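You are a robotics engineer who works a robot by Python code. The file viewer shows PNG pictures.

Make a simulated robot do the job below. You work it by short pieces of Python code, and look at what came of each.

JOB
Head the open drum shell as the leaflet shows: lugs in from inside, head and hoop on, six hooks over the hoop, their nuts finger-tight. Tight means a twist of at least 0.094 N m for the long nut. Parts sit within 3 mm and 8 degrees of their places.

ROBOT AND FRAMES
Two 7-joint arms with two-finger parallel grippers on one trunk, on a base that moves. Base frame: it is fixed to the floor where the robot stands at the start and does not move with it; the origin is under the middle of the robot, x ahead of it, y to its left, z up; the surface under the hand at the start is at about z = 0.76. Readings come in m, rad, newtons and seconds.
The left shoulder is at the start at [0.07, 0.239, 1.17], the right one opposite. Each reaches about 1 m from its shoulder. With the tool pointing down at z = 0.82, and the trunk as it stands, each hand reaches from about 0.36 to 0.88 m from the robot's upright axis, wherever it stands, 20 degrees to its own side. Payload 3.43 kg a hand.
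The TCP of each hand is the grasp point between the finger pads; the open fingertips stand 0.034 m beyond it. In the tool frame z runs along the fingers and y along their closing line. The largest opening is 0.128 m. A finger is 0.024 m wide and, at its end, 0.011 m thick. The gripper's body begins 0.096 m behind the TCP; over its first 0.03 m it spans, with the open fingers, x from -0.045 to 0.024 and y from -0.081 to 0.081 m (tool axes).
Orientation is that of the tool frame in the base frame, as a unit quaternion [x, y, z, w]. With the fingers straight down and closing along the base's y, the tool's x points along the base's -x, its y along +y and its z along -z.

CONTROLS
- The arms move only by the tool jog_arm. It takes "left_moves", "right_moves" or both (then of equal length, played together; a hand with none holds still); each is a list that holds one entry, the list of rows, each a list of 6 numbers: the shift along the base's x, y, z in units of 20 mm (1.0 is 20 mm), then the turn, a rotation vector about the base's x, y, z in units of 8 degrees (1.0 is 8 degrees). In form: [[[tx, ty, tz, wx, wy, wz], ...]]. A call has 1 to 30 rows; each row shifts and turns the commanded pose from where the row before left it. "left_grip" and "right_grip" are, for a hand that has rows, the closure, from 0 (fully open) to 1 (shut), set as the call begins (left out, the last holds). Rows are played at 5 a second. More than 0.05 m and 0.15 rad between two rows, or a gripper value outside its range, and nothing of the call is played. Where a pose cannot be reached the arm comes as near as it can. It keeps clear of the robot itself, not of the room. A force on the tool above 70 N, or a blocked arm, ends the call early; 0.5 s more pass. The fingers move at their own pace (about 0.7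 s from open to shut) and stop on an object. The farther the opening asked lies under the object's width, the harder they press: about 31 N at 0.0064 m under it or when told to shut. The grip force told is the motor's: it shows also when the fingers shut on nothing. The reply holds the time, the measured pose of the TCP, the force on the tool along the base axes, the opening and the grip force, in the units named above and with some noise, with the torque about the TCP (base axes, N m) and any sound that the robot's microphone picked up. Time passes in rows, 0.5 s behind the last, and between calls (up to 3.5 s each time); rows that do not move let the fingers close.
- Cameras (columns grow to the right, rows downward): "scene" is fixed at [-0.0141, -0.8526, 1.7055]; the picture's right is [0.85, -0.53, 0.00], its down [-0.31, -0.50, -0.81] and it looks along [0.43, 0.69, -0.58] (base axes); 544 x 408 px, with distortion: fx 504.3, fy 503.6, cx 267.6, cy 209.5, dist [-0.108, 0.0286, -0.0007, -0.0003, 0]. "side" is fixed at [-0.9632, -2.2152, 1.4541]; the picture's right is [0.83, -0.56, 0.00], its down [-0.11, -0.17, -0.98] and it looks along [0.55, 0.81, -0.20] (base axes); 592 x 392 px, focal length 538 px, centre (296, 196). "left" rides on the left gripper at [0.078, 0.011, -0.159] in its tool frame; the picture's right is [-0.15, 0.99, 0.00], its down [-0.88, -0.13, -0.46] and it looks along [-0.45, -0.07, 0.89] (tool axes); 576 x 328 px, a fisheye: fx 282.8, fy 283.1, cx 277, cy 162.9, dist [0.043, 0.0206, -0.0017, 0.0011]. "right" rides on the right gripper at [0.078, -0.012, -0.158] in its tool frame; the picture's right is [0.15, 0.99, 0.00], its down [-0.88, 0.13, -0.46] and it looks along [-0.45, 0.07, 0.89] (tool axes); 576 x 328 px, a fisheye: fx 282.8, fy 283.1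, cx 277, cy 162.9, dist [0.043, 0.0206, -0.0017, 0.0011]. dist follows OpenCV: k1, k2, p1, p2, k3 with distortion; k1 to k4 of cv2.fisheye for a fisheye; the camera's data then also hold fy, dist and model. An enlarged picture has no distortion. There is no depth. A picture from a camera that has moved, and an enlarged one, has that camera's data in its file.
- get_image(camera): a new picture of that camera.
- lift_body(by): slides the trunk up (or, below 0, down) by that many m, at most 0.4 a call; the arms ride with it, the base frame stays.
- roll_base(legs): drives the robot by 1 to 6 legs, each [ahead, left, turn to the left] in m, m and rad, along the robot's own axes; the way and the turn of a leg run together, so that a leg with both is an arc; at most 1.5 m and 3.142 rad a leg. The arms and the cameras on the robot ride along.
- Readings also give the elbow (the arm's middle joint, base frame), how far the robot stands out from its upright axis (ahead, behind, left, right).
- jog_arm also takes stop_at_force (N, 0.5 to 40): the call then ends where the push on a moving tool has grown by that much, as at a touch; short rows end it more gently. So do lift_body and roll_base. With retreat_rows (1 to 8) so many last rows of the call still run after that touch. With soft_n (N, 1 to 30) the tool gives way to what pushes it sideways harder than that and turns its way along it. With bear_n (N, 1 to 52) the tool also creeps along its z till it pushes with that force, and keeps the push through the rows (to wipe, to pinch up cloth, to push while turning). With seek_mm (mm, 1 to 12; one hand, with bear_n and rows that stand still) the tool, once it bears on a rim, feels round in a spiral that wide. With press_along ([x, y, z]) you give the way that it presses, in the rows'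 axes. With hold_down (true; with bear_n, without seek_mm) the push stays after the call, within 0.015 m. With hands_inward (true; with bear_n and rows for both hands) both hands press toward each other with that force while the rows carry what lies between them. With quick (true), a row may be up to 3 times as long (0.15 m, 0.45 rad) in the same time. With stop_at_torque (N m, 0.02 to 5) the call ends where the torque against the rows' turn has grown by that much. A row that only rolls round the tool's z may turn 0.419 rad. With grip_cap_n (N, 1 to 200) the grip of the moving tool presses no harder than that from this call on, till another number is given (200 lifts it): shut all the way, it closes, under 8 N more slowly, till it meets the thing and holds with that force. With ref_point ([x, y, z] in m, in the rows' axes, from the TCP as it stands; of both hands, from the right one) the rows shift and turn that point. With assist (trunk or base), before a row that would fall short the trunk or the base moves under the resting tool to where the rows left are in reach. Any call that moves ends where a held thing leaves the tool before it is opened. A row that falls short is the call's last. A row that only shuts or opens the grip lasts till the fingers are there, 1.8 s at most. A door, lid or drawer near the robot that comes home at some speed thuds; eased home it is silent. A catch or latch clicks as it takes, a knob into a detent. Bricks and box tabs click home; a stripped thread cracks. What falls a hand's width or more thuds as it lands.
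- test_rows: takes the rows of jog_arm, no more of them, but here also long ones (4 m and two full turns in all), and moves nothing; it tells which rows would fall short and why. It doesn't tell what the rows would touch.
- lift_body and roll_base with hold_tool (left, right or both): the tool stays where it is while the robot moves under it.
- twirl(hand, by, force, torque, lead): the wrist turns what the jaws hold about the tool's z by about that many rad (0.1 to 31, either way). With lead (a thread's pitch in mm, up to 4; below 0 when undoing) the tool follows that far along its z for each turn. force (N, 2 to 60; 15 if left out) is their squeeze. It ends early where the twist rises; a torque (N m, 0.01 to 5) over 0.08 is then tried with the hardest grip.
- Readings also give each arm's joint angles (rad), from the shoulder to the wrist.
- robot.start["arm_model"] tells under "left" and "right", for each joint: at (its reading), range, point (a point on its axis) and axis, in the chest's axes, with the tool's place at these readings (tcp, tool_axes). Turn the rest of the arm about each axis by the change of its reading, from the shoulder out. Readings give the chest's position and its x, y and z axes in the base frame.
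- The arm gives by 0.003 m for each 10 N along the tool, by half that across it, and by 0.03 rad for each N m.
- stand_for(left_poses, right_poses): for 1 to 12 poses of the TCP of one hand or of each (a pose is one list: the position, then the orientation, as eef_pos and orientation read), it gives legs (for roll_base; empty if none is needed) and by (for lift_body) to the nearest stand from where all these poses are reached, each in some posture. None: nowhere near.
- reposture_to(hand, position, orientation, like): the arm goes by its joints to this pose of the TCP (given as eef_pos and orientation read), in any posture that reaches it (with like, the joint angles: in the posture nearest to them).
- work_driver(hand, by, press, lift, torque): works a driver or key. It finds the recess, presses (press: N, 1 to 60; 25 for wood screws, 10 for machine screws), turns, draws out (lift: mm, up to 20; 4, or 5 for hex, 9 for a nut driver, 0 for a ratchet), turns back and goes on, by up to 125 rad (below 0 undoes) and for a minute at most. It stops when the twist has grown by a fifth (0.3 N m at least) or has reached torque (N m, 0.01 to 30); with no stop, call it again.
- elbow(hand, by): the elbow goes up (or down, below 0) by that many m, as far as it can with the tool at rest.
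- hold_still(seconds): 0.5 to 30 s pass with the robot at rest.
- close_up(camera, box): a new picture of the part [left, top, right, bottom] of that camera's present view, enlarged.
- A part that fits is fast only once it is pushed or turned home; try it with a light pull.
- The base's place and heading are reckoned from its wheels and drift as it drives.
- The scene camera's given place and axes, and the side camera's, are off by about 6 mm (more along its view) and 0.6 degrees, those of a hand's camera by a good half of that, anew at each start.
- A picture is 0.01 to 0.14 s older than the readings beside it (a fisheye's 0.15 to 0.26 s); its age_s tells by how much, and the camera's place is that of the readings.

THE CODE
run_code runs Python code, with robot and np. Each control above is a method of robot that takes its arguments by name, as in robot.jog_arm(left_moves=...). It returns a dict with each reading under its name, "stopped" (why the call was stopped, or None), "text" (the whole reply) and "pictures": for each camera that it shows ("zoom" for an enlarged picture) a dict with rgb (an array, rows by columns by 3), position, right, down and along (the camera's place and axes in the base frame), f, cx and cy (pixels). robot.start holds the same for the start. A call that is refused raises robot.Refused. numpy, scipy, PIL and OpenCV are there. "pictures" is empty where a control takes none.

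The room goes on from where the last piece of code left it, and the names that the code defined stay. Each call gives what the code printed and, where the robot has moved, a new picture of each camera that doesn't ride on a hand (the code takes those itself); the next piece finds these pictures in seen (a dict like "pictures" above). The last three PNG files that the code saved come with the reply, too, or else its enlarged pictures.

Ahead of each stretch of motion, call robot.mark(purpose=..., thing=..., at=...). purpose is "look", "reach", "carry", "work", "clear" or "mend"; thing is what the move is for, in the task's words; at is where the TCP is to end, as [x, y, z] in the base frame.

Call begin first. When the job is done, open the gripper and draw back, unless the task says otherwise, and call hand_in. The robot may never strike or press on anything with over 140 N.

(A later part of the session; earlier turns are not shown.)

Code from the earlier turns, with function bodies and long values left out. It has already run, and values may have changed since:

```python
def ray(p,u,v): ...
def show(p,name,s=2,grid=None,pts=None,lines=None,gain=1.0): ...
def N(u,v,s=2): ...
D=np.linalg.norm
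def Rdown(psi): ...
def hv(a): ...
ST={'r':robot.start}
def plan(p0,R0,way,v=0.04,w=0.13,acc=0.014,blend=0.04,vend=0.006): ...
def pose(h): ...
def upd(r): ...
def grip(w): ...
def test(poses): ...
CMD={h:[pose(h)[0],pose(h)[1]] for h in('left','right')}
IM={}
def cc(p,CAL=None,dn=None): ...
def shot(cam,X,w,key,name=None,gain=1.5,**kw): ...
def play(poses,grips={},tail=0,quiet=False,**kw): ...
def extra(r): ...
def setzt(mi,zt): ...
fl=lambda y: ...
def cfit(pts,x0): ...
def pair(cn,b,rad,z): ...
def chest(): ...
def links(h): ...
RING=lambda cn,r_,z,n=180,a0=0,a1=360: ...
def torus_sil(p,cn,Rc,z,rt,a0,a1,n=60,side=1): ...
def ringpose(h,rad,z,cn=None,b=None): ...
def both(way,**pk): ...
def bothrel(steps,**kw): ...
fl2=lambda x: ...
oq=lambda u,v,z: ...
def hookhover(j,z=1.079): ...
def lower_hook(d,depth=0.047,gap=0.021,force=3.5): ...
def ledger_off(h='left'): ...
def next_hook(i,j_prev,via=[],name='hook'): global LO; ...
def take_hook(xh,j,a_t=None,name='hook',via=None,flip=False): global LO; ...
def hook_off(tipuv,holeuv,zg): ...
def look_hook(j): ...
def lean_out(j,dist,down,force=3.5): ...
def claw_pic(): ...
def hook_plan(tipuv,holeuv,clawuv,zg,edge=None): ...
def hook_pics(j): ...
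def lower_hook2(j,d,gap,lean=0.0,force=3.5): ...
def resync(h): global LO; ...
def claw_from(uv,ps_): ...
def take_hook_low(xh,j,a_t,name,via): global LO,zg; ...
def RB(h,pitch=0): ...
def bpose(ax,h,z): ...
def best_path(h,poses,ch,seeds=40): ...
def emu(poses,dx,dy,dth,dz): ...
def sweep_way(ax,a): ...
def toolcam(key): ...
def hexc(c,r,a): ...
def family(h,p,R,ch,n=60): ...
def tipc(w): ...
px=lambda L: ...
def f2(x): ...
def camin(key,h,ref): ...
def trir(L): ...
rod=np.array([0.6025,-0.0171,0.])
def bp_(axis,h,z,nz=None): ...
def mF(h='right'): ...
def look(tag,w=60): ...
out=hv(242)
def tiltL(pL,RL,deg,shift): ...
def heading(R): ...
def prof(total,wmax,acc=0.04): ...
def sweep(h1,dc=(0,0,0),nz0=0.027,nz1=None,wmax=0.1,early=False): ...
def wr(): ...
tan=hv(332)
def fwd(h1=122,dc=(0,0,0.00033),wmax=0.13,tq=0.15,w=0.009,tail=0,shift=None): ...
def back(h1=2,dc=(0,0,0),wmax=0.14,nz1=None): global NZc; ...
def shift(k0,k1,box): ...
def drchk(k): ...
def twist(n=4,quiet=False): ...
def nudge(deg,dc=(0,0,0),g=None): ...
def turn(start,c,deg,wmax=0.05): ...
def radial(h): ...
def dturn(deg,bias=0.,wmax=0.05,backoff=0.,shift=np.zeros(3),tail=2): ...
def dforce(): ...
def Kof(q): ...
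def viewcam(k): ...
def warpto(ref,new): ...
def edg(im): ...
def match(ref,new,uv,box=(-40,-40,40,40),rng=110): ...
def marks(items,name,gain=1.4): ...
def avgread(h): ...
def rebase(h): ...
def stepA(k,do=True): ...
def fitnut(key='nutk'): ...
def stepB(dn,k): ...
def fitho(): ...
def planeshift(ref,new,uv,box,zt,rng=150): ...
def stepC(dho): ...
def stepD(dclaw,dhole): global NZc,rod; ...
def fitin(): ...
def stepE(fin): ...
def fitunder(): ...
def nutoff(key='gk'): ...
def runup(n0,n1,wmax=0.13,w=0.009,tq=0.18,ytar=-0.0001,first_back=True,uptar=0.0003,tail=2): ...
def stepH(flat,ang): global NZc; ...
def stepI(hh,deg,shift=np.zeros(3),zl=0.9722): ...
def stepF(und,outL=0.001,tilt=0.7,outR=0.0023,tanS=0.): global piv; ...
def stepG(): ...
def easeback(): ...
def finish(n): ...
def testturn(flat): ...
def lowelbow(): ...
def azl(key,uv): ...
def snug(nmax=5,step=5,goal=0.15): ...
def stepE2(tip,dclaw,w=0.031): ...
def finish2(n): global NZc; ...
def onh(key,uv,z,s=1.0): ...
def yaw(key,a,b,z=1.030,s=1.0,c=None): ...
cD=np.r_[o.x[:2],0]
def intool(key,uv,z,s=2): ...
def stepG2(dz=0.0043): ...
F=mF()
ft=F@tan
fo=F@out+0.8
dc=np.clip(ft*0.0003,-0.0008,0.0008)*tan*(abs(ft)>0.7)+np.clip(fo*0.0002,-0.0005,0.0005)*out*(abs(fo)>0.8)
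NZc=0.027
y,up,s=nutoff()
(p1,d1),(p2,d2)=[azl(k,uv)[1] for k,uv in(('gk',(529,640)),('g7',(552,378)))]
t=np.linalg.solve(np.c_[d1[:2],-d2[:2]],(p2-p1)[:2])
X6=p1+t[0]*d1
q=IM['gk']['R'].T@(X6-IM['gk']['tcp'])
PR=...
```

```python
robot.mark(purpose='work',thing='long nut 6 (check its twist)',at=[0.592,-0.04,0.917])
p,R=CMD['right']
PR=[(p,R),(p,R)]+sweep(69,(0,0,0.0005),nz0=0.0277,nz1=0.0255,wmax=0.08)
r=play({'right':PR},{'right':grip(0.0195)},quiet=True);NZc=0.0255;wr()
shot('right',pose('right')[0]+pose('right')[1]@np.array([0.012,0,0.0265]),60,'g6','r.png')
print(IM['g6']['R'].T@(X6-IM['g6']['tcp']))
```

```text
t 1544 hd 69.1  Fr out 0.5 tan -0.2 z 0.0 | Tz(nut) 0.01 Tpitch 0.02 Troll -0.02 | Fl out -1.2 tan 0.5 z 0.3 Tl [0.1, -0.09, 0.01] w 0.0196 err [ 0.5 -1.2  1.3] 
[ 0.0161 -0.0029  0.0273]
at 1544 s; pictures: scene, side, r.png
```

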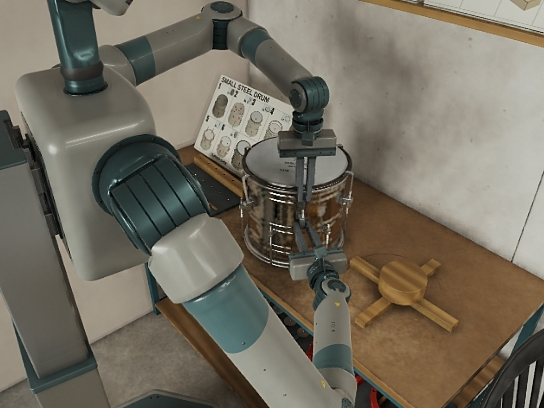

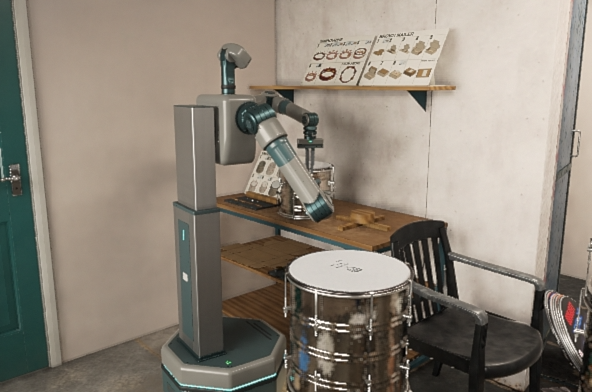

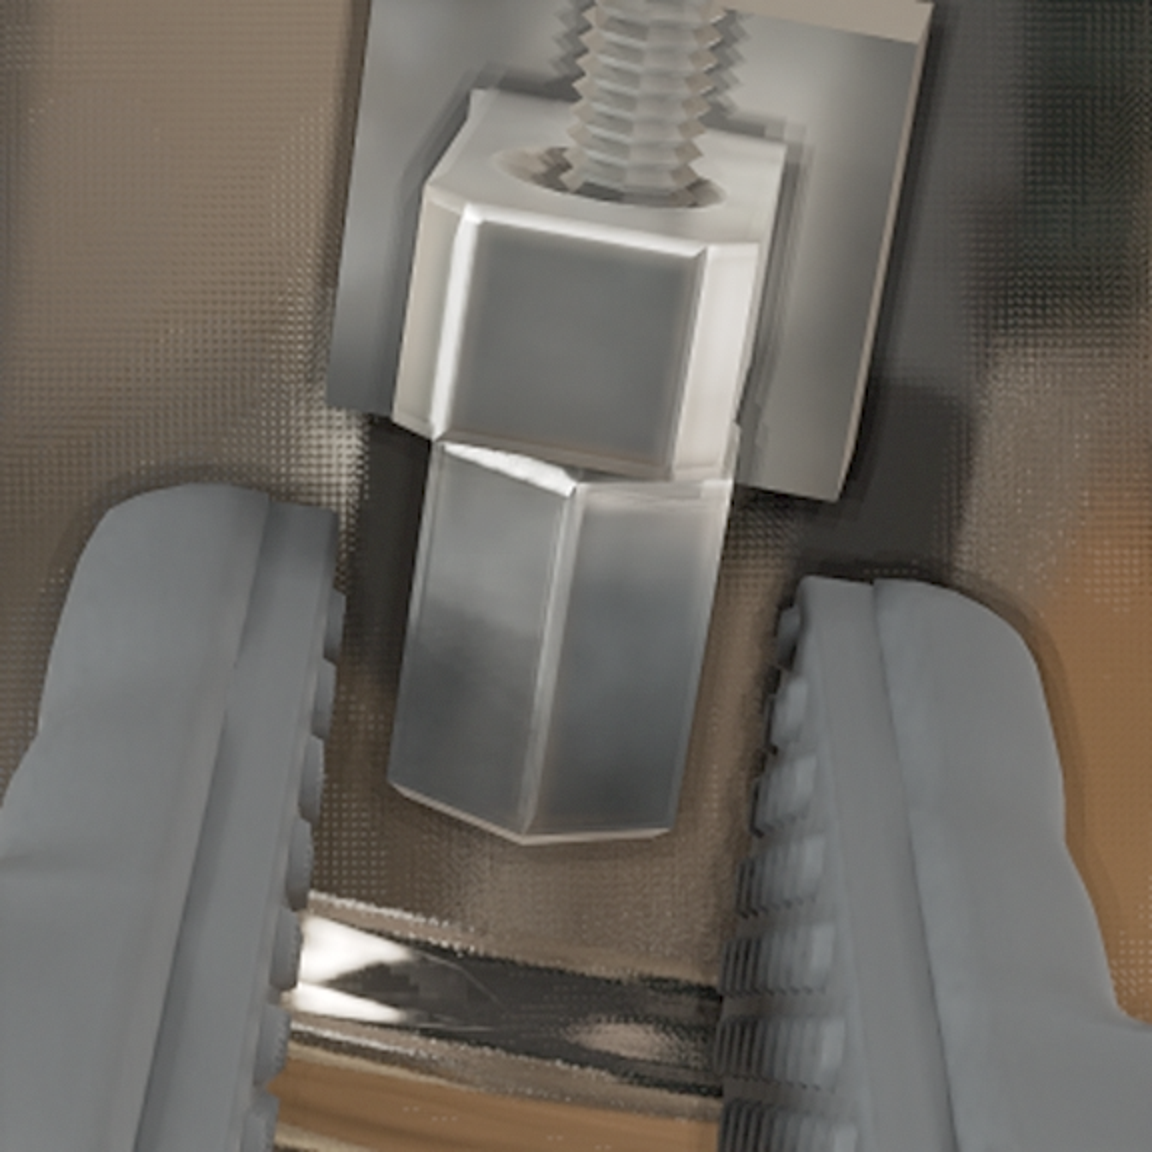

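```python
play({'right':[tuple(CMD['right'])]},{'right':1.0},quiet=True);wr()
t_=snug(nmax=5,step=5,goal=0.23)
shot('right',np.r_[rod[:2],0.927],60,'g2','r.png')
shot('left',np.r_[rod[:2],0.99],120,'pl6e','l.png')
```

```text
t 1545 hd 69.0  Fr out 0.2 tan -0.8 z 0.0 | Tz(nut) -0.07 Tpitch 0.00 Troll -0.02 | Fl out -1.1 tan 0.7 z -0.2 Tl [0.1, -0.04, -0.03] w 0.0121 err [ 0.2 -1.2  1.2] 
hd 73.7 twist 0.274 (raw [-0.23 -0.28 -0.23]) F out -1.5 tan -1.4 z 0.1 | left Tz 0.173 F out -0.0 tan 1.3 z -0.2 w 0.0127
at 1547 s; pictures: scene, side, r.png, l.png
```

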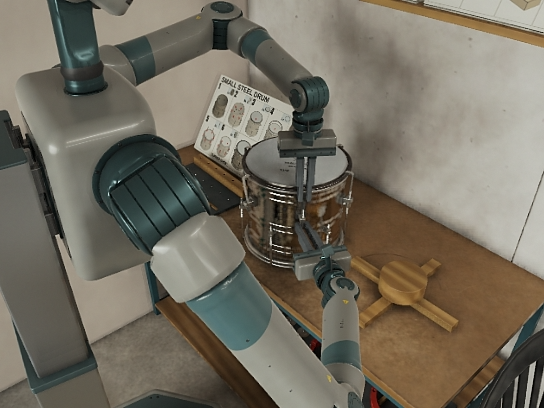

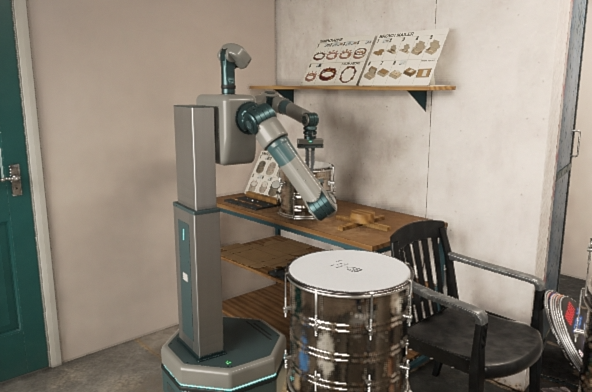

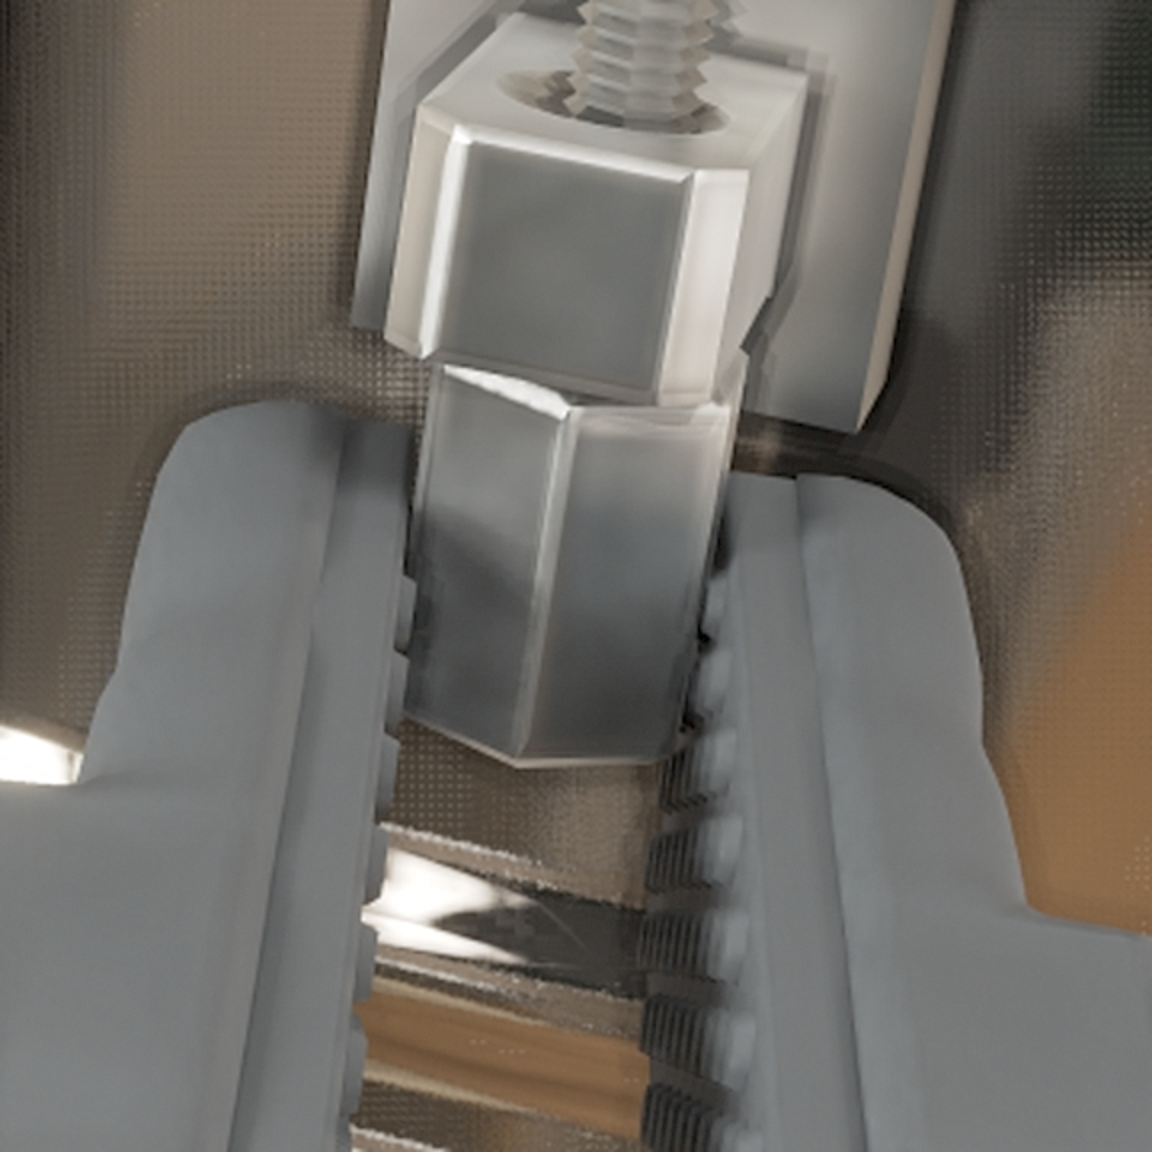

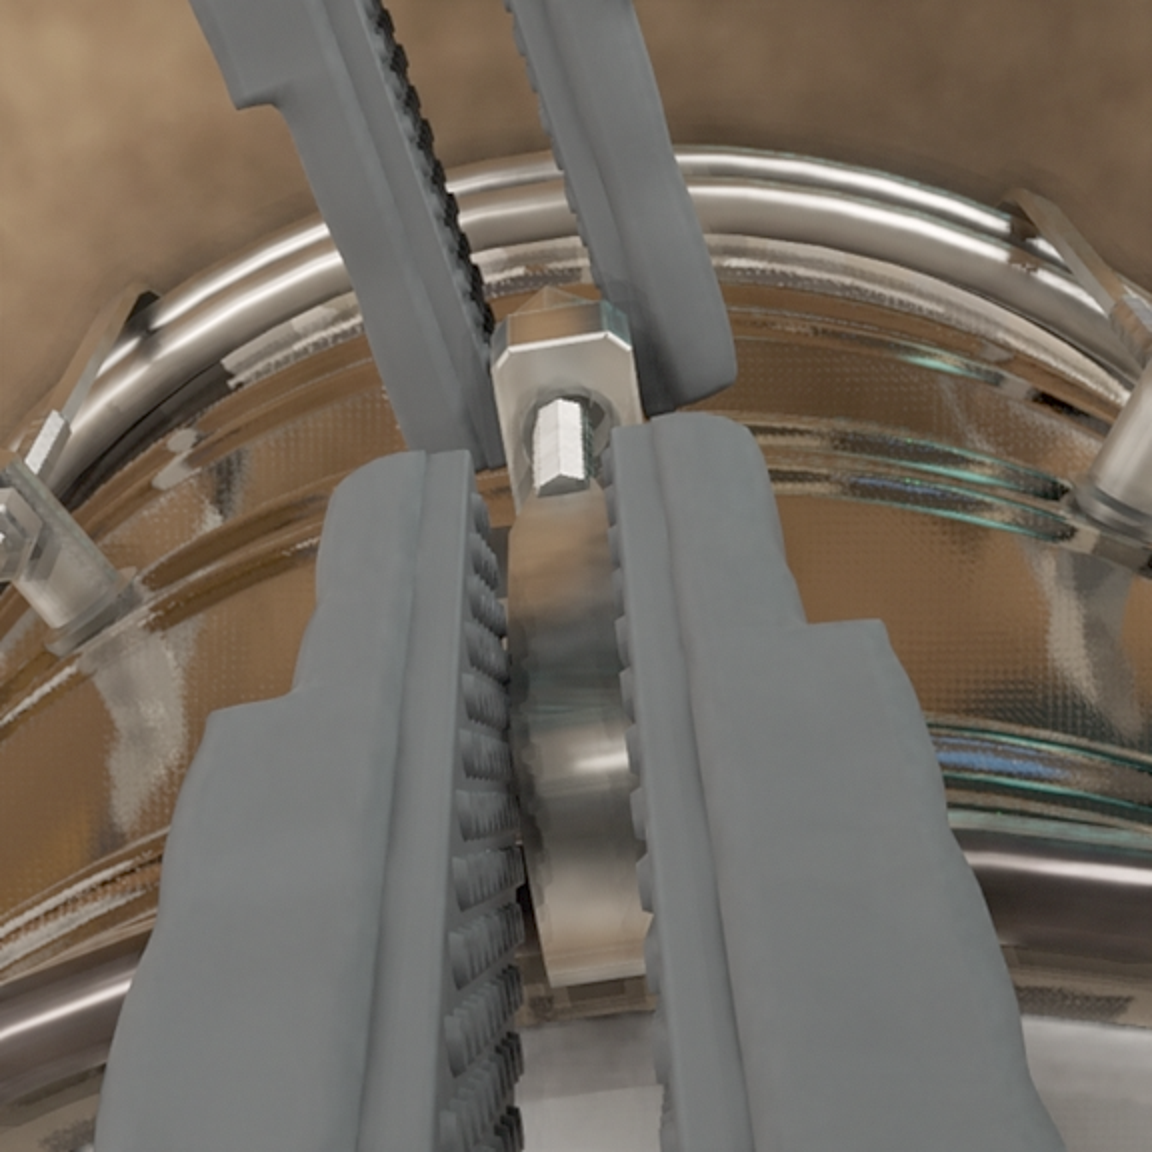

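```python
N1=cD+hv(301.3)*0.159;print('N1',N1,'nut6 R',D((X6-cD)[:2]),np.degrees(np.arctan2(*(X6-cD)[[1,0]]))%360)
pR,RR=CMD['right'];pL,RL=CMD['left'];H1=95.5;z1=pR[2]
wR=[(pR-RR[:,2]*0.04,RR,0.02),(np.array([0.68,-0.112,z1+0.004]),RB(85),0.05),(np.r_[(N1-hv(H1)*0.075)[:2],z1],RB(H1),0.02),(np.r_[(N1-hv(H1)*0.05)[:2],z1],RB(H1))]
prr=plan(pR,RR,wR,v=0.03)
G1=cD+hv(301.3)*0.165
for ps in(121,-59):
    wL=[(np.r_[(pL+out*0.002)[:2],1.084],RL,0.012),(np.r_[G1[:2],1.084],Rdown(ps),0.012),(np.r_[G1[:2],1.0725],Rdown(ps))]
    pll=plan(pL,RL,wL);print(ps,len(pll),len(prr))
    test({'left':pll+[(np.r_[G1[:2],1.044],Rdown(ps))],'right':prr+[(np.r_[(N1-hv(H1+8)*0.025)[:2],z1],RB(H1+8))]})
print(ST['r']['left_joint angles'],[j['range'] for j in robot.start['arm_model']['left']['joints']] if 'joints' in robot.start['arm_model']['left'] else '')
```

```text
N1 [ 0.763 -0.012  0.   ] nut6 R 0.1611770610495789 240.52891820975825
121 12 10
test: right hand would fall short: row 11 (row 11: the arm is stretched; short by 0.009 m and 0.052 rad; the last pose is in reach with the trunk moved by -0.05 m; with assist the robot looks for a place from which the rows are in reach)
-59 20 10
test: right hand would fall short: row 11 (row 11: the arm is stretched; short by 0.009 m and 0.052 rad; the last pose is in reach with the trunk moved by -0.05 m; with assist the robot looks for a place from which the rows are in reach)
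[1.707, 0.372, -1.834, 1.944, 1.62, -1.314, 2.656]
at 1547 s; pictures: scene, side
```

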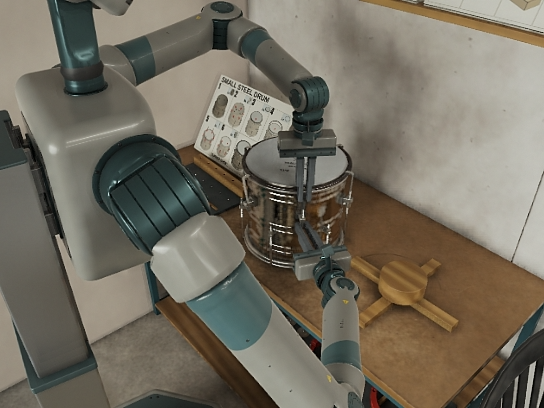

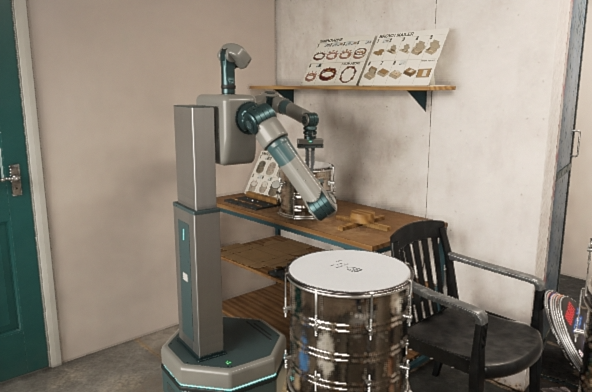

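```python
robot.mark(purpose='clear',thing='long nut 6 and its hook',at=[float(v) for v in pR-RR[:,2]*0.045])
play({'right':[tuple(CMD['right'])]},{'right':grip(0.022)},quiet=True)
rebase('right');pR,RR=CMD['right'];pL,RL=CMD['left']
pll=[(pL,RL),(pL+out*0.001,RL)]+plan(pL+out*0.001,RL,[(np.r_[(pL+out*0.002)[:2],1.088],Rdown(62))])
prr=plan(pR,RR,[(pR-RR[:,2]*0.05,RR)],v=0.02)
play({'left':pll,'right':prr},{'left':grip(0.026)})
shot('left',np.r_[(cD+hv(241)*0.152)[:2],1.028],60,'hy6','l.png',gain=1.3)
shot('right',np.r_[(cD+hv(241)*0.158)[:2],0.975],170,'fin6','r.png',gain=1.3)
robot.mark(purpose='reach',thing='long nut 1 (check its twist)',at=[0.7654,-0.0374,0.917])
r=upd(robot.lift_body(by=-0.07,hold_tool='both'));print(r['stopped'],pose('left')[0],pose('right')[0],CMD['left'][0],CMD['right'][0],r['chest position'] if 'chest position' in r else '')
```

```text
l t 1550.3 p [ 0.5998 -0.0235  1.0881] psi 63.2 F [0.0, 0.0, 0.0] T [0.02, 0.02, 0.01] w 0.026 0.1 err [ 1.7 -1.4  0.1] [ 0.9 -0.1  1.2] rows 5
r t 1550.3 p [ 0.5802 -0.0909  0.9185] psi -98.0 F [-0.5, -0.3, 0.5] T [0.02, 0.01, 0.02] w 0.0219 0.0 err [-0.7 -0.1 -0.6] [-0.1  0.   0. ] rows 5
  >> stops so far: 1
None [ 0.6    -0.0236  1.0885] [ 0.5804 -0.0908  0.9188] [ 0.5981 -0.0221  1.088 ] [ 0.5809 -0.0908  0.9191] [0.0847, -0.0606, 1.244]
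at 1552 s; pictures: scene, side, l.png, r.png
```

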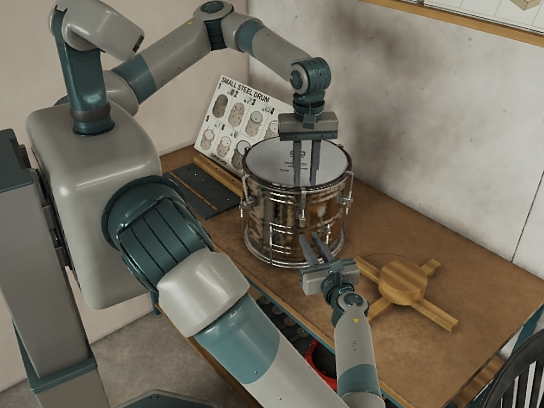

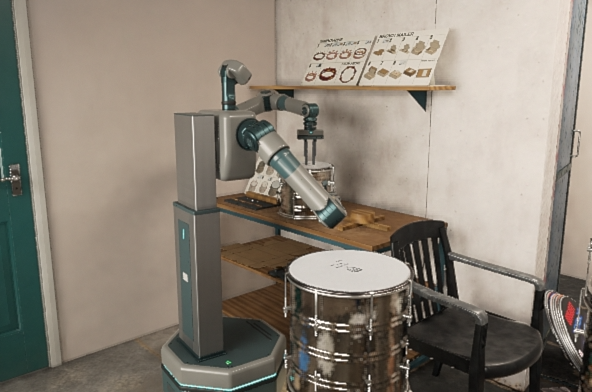

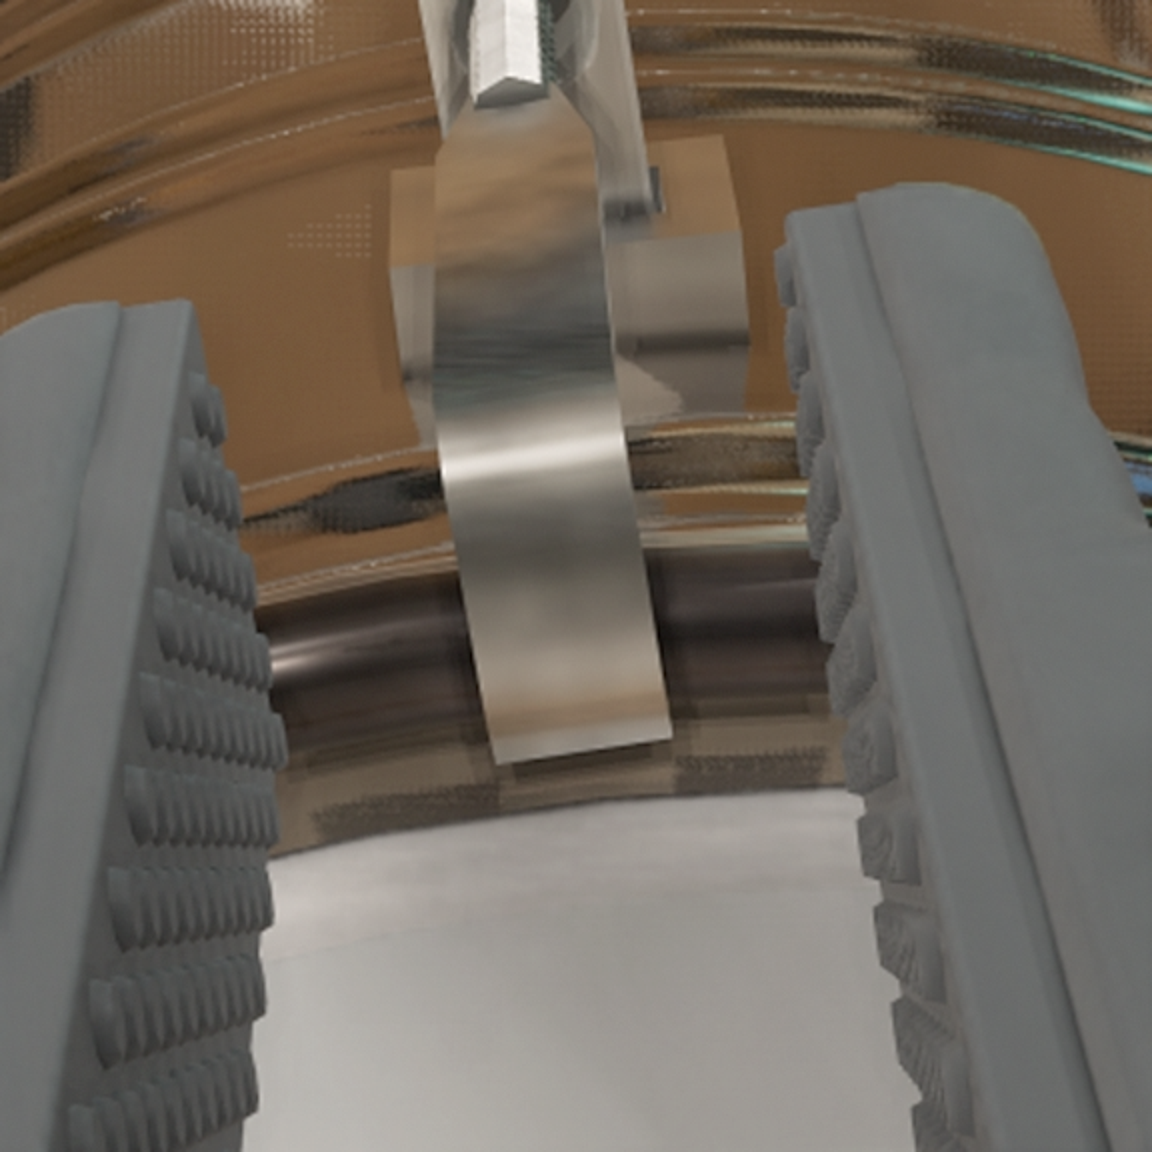

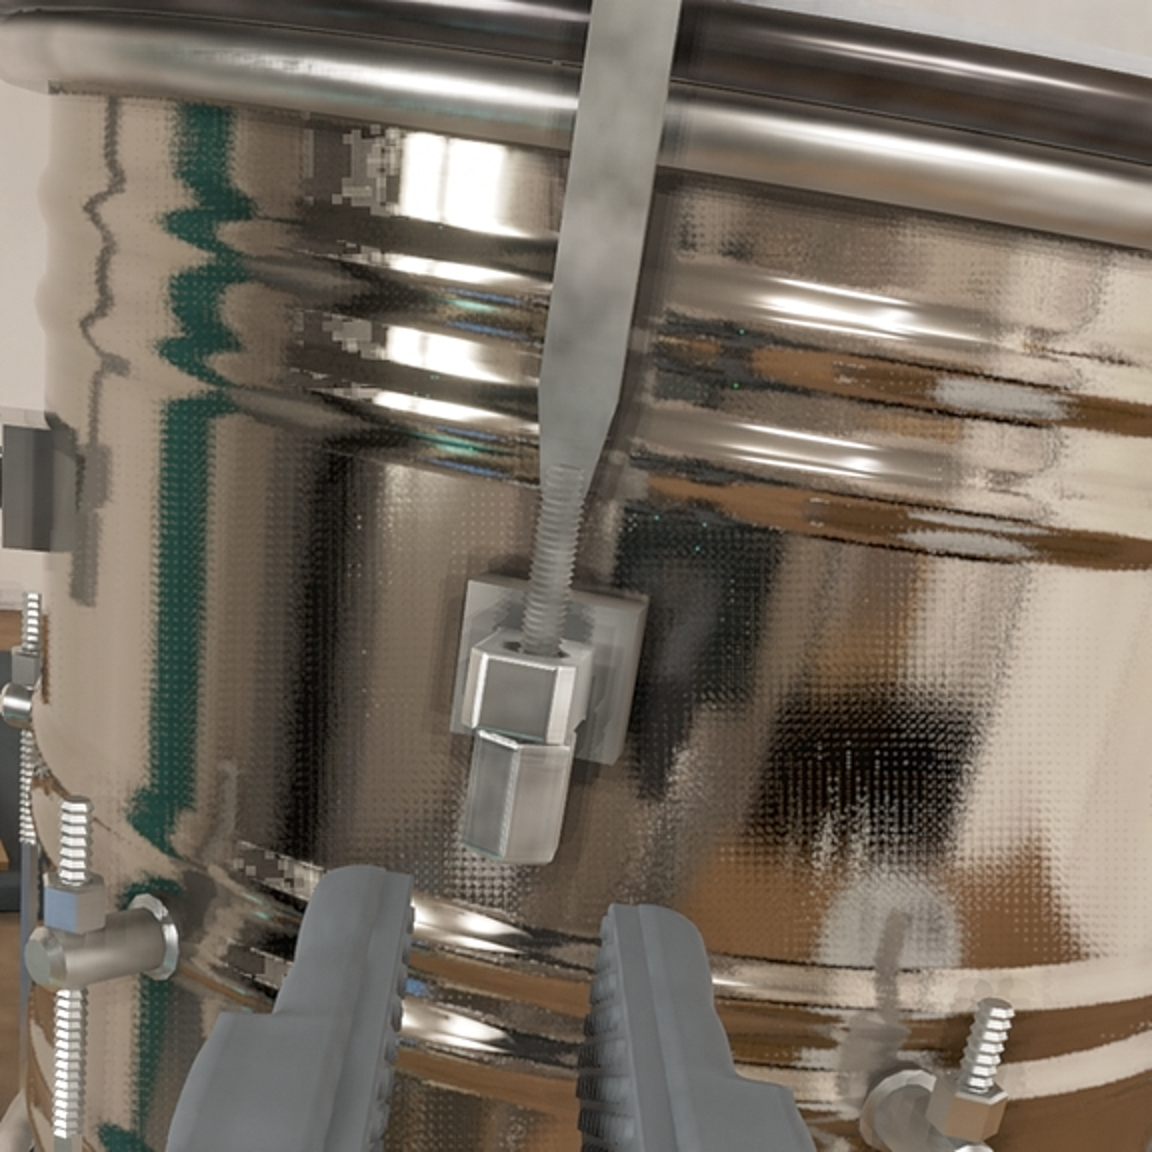

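```python
yaw('hy6',(497,764),(672,738),1.027,2)
CMD['left']=[avgread('left'),CMD['left'][1]];rebase('right')
pR,RR=CMD['right'];pL,RL=CMD['left'];z1=0.9182
N1=cD+hv(301.0)*0.159
wR=[(np.array([0.68,-0.115,z1+0.004]),RB(85),0.05),(np.r_[(N1-hv(H1)*0.078)[:2],z1],RB(H1),0.02),(np.r_[(N1-hv(H1)*0.052)[:2],z1],RB(H1))]
prr=plan(pR,RR,wR,v=0.03)
G1=cD+hv(301.2)*0.165
pll=plan(pL,RL,[(np.r_[G1[:2],1.086],Rdown(120),0.012),(np.r_[G1[:2],1.0725],Rdown(120))])
t=test({'left':pll+[(np.r_[G1[:2],1.044],Rdown(120))],'right':prr+[prr[-1]]*(len(pll)-len(prr))+[(np.r_[(N1-hv(H1+9)*0.025)[:2],z1],RB(H1+9))]})
if 'every row' in t:
    play({'left':pll,'right':prr});print(ST['r']['right_elbow'],ST['r']['left_elbow'])
    shot('right',np.r_[N1[:2],0.93],70,'n1r','r.png');shot('left',np.r_[(N1-hv(301)*0.004)[:2],0.99],110,'n1l','l.png')
```

```text
hy6 width 9.9 ang 241.0 R 141.3 yaw(ccw) 3.0
test: every row is in reach
l t 1554.8 p [ 0.765  -0.0165  1.0711] psi 121.3 F [0.4, -0.2, -0.1] T [0.01, -0.02, 0.01] w 0.026 0.1 err [-0.9  0.7 -1.4] [0.8 0.6 1.3] rows 11
r t 1554.8 p [ 0.768  -0.0637  0.9168] psi 104.1 F [-0.1, 0.2, 0.5] T [-0.02, 0.03, -0.02] w 0.0219 0.0 err [ 0.7  0.5 -1.4] [0.3 0.1 0.1] rows 11
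  >> stops so far: 1
[0.4818, -0.4185, 0.9951] [0.5401, 0.2149, 1.4156]
at 1555 s; pictures: scene, side, r.png, l.png
```

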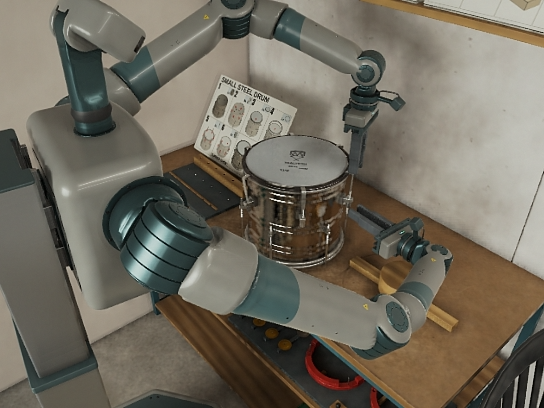

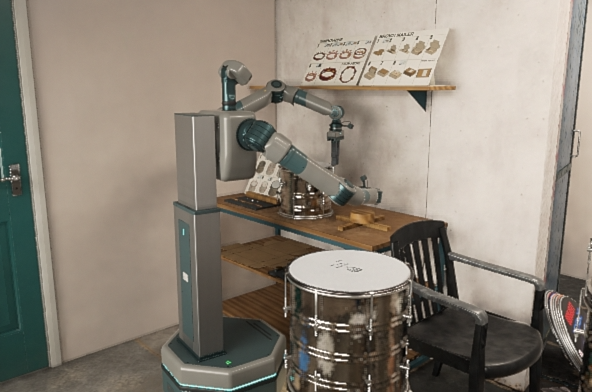

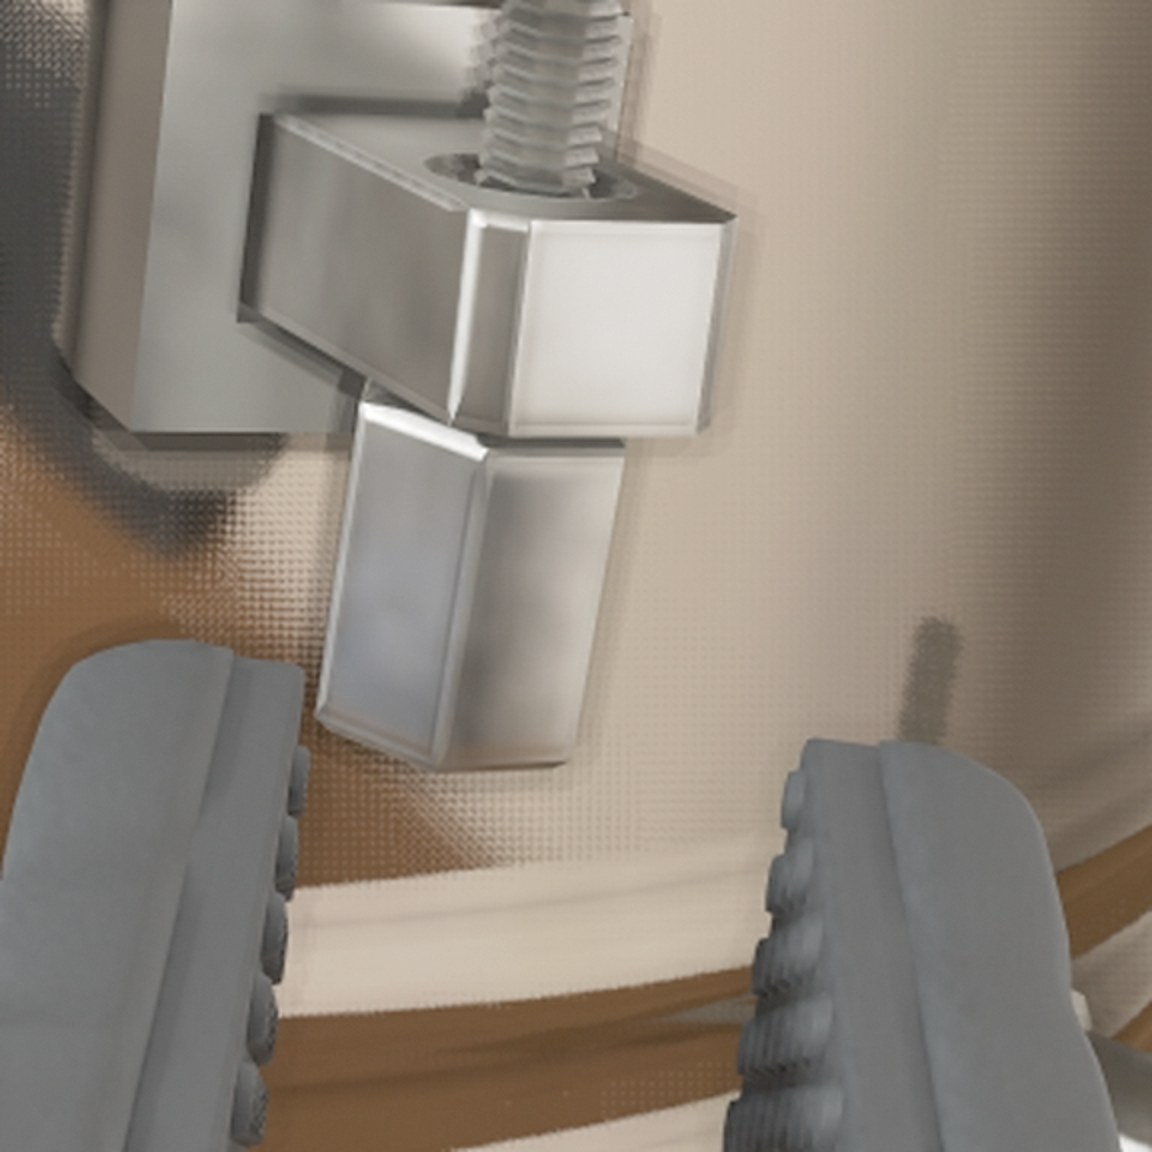

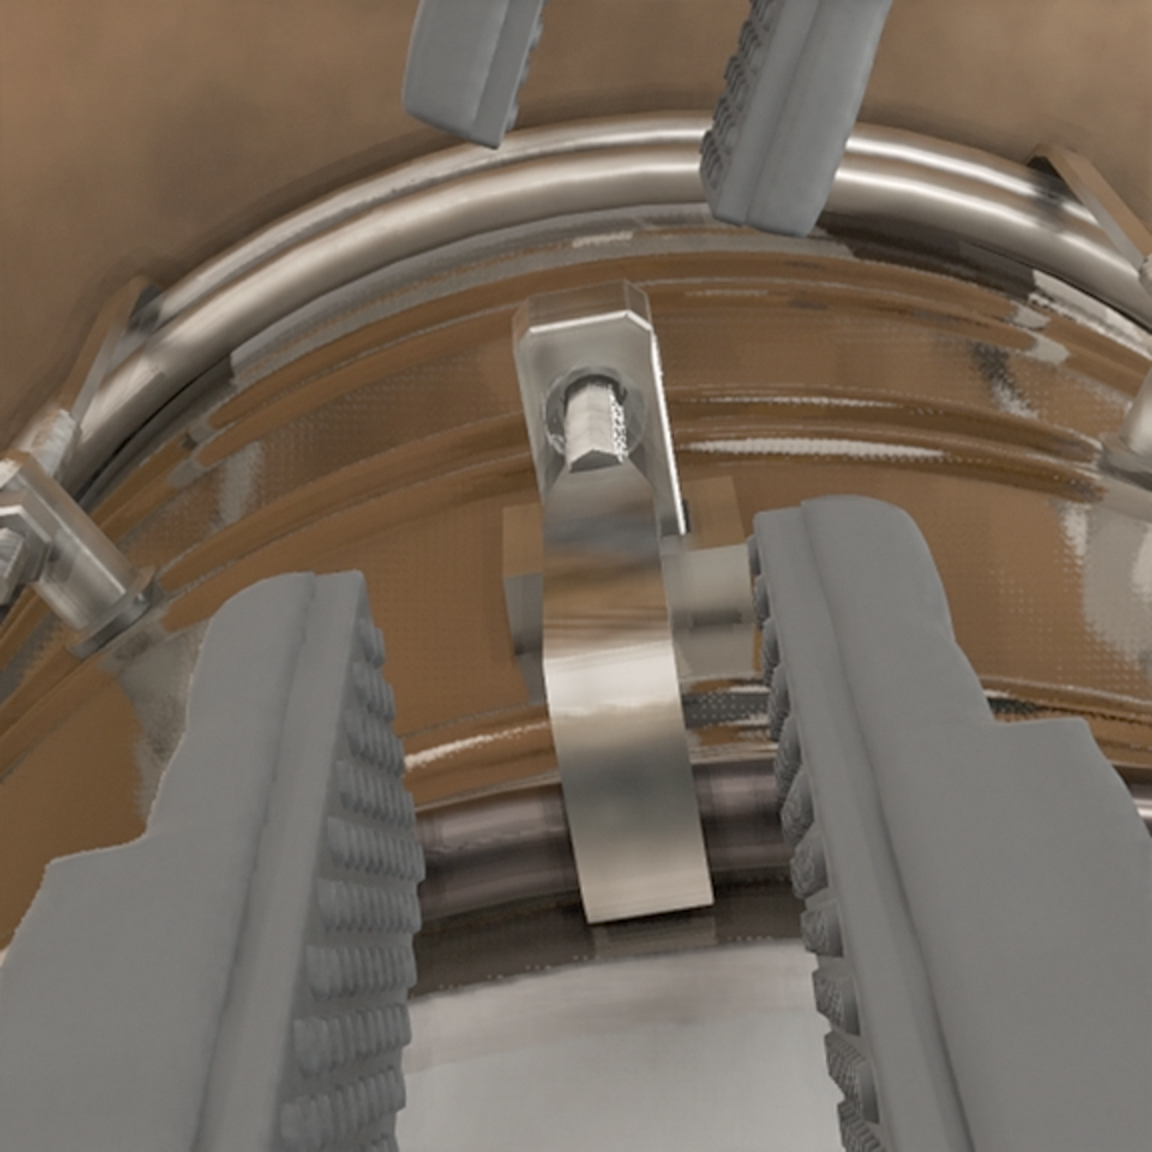

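```python
Rr=IM['n1r']['R'];tr=IM['n1r']['tcp']
A_=onh('n1l',(497,148),tr[2]+0.0115,2);B_=onh('n1l',(718,220),tr[2]+0.0115,2);H_=onh('n1l',(594,412),0.9462,2)
print('tips apart',D(A_-B_)*1e3,'hole from tips mid (right tool)',Rr.T@(H_-(A_+B_)/2)*1e3)
nz=0.0346+(Rr.T@(H_-(A_+B_)/2))[2]
q=toolcam('n1r')
for uv in((494,425),(444,735),(303,668),(806,740)):
    o,d=ray(q,*N(*uv));zz=nz if uv[0] in(494,444) else 0.0346;print(uv,((o+d*(zz-o[2])/d[2])*1e3).round(1))
q=toolcam('g6')
for uv in((583,462),(532,805)):
    o,d=ray(q,*N(*uv));print('ref g6',((o+d*(0.0255-o[2])/d[2])*1e3).round(1))
for nm,uv,z in(('claw end',(651,913),1.027),('shoulder',(612,655),1.029),('hole',(594,412),0.9462),('hoop',(625,770),1.021)):
    print(nm,(intool('n1l',uv,z)*1e3).round(1))
for nm,uv,z in(('claw end',(641,1019),1.027),):
    print('ref',nm,(intool('in_l0',uv,z)*1e3).round(1))
yaw('n1l',(589,922),(713,904),1.027,2)
```

```text
tips apart 24.05740713649001 hole from tips mid (right tool) [16.9373 -4.0203 18.6907]
(494, 425) [18.7 -4.2 53.3]
(444, 735) [ 2.2 -4.5 53.3]
(303, 668) [ 11.5 -11.7  34.6]
(806, 740) [11.4 12.  34.6]
ref g6 [18.6 -0.3 25.5]
ref g6 [ 2.1 -0.3 25.5]
claw end [-22.6   2.5  43.3]
shoulder [ 0.1  2.5 41. ]
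hole [ -4.9   1.9 123.9]
hoop [-12.7   1.9  49.2]
ref claw end [-25.2   0.6  44.9]
n1l width 9.8 ang 299.6 R 141.3 yaw(ccw) 2.4
at 1555 s; pictures: none, as the robot has not moved
```

```python
pL,RL=CMD['left'];pR,RR=CMD['right']
dl=RL@np.array([0.0027,0.0024,0]);dl[2]=0
cN=pR+RR@np.array([0.0001,-0.0040,0.0533]);R2=RB(94.5);tgt=cN-R2[:,2]*0.0258
lat=RR@np.array([0,-0.0040,0]);fw=tgt-pR-lat
fr=[0.1,0.35,0.65,0.88,1.0]
r=play({'left':[(pL+dl*min(1,t*3)+[0,0,-0.0275*t],RL) for t in fr],'right':[(pR+lat*min(1,t*3.5)+fw*t,R2) for t in fr]},stop_at_force=5,quiet=True)
print(r['stopped']);NZc=0.0258
if not r['stopped']:
    play({'left':[tuple(CMD['left'])]},{'left':1.0})
shot('right',pose('right')[0]+pose('right')[1]@np.array([0.012,0,0.0265]),60,'n1g','r.png')
shot('left',np.r_[(N1-hv(301)*0.004)[:2],0.99],120,'n1l2','l.png');wr()
```

```text
None
l t 1557.1 p [ 0.7655 -0.0217  1.0424] psi 121.3 F [0.75, -0.2, 0.24] T [-0.09, -0.06, -0.01] w 0.0092 31.2 err [ 0.3 -0.9 -2.6] [0.7 0.5 1.3] rows 1
  >> stops so far: 1
t 1557 hd 94.6  Fr out -0.3 tan -0.3 z -0.2 | Tz(nut) -0.00 Tpitch 0.03 Troll 0.01 | Fl out -0.2 tan 0.8 z 0.2 Tl [-0.09, -0.06, -0.01] w 0.0219 err [ 1.  -1.6 -0.2]
at 1557 s; pictures: scene, side, r.png, l.png
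```

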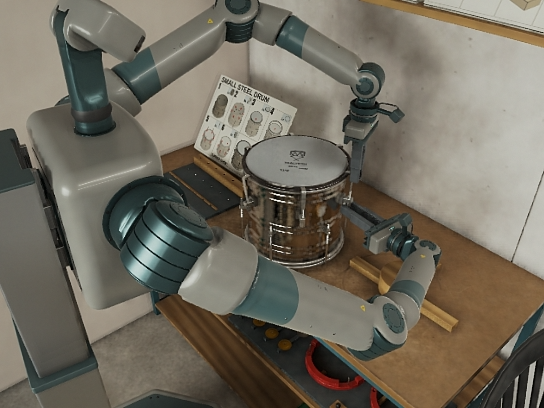

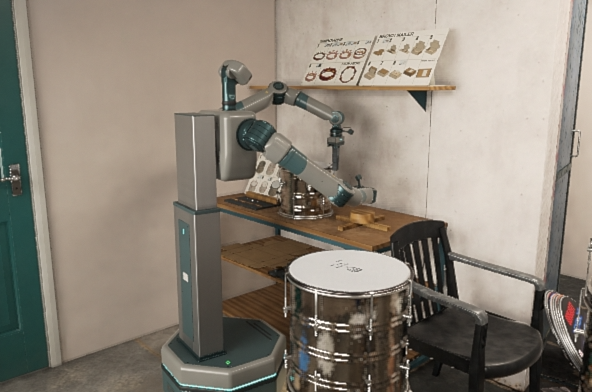

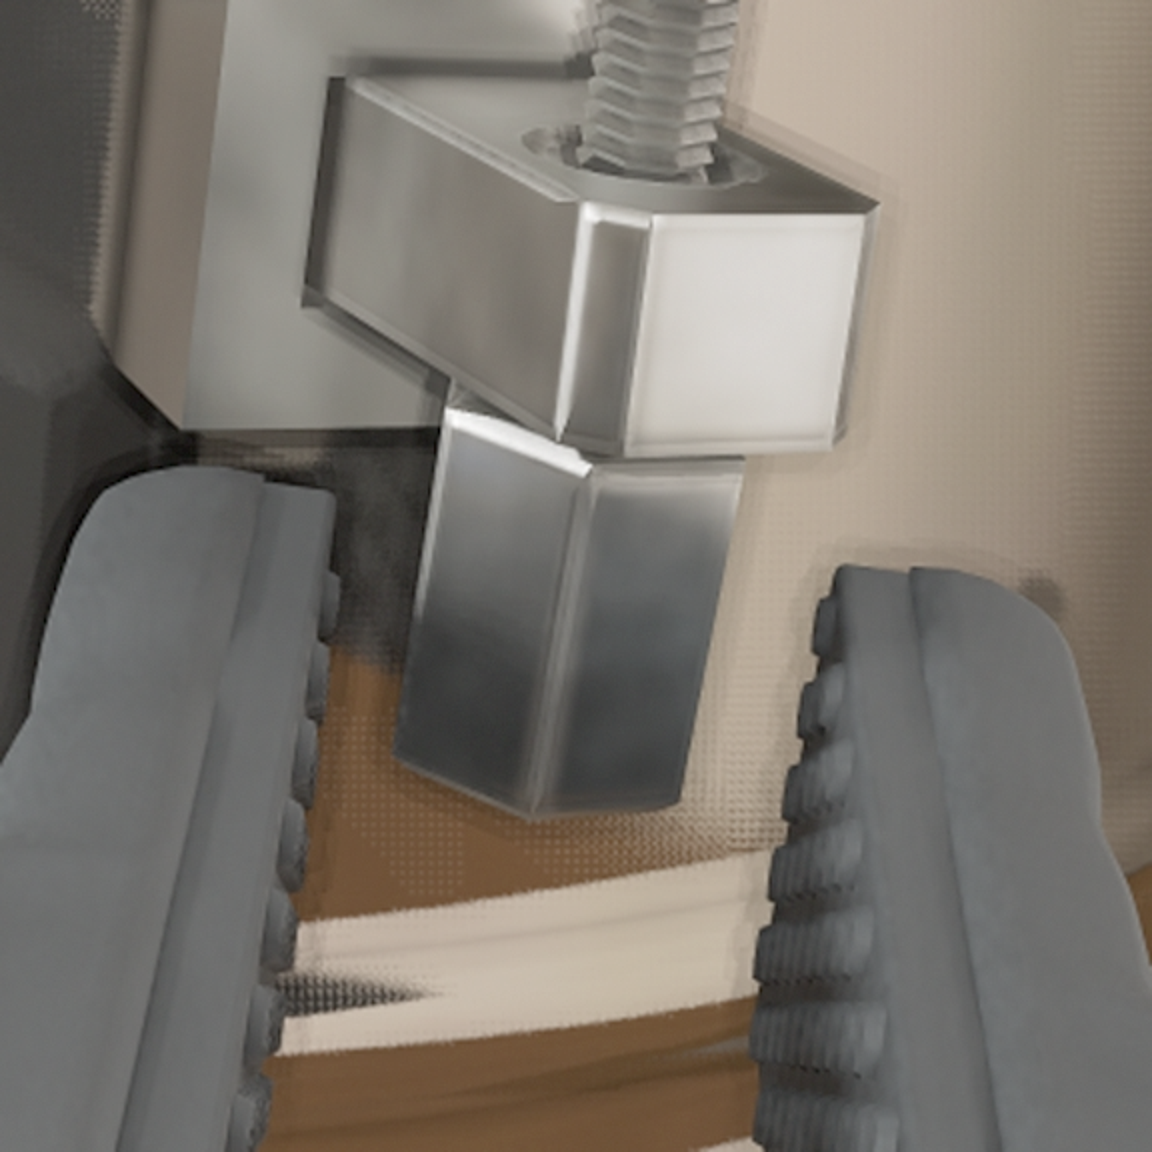

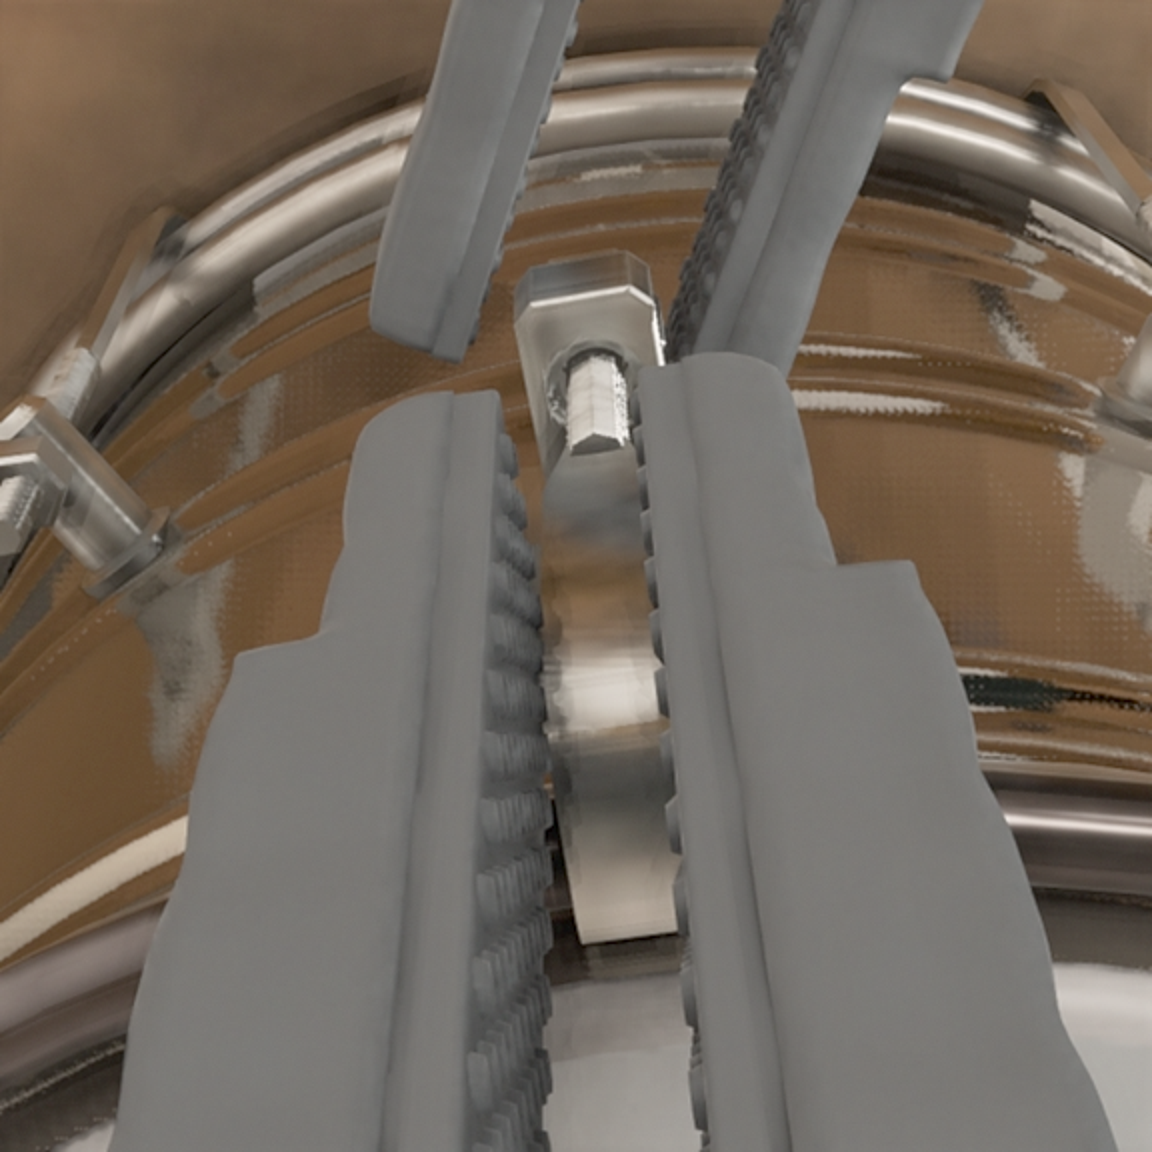

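```python
robot.mark(purpose='work',thing='long nut 1 (tighten)',at=[float(v) for v in CMD['right'][0]])
play({'right':[tuple(CMD['right'])]},{'right':1.0},quiet=True);wr()
for i in range(3):
    nudge(4);t_=twist(2)
    if t_>=0.22 or ST['r']['right_gripper_width']>0.0132: break
shot('right',pose('right')[0]+pose('right')[1]@np.array([0.012,0,0.0265]),60,'n1h','r.png')
```

```text
t 1558 hd 94.7  Fr out 1.0 tan -0.9 z 0.6 | Tz(nut) 0.01 Tpitch -0.01 Troll 0.05 | Fl out -0.7 tan 2.2 z 0.2 Tl [-0.01, -0.07, -0.02] w 0.0121 err [-0.  -0.7 -1.2] 
hd 98.1 twist 0.178 (raw [-0.17 -0.12 -0.12]) F out 2.1 tan -0.5 z 0.1 | left Tz 0.127 F out -1.6 tan 2.2 z 0.0 w 0.0123
hd 102.1 twist 0.253 (raw [-0.23 -0.2  -0.19]) F out 0.7 tan -1.7 z -0.0 | left Tz 0.190 F out -1.8 tan 2.5 z 0.1 w 0.0124
at 1562 s; pictures: scene, side, r.png
```

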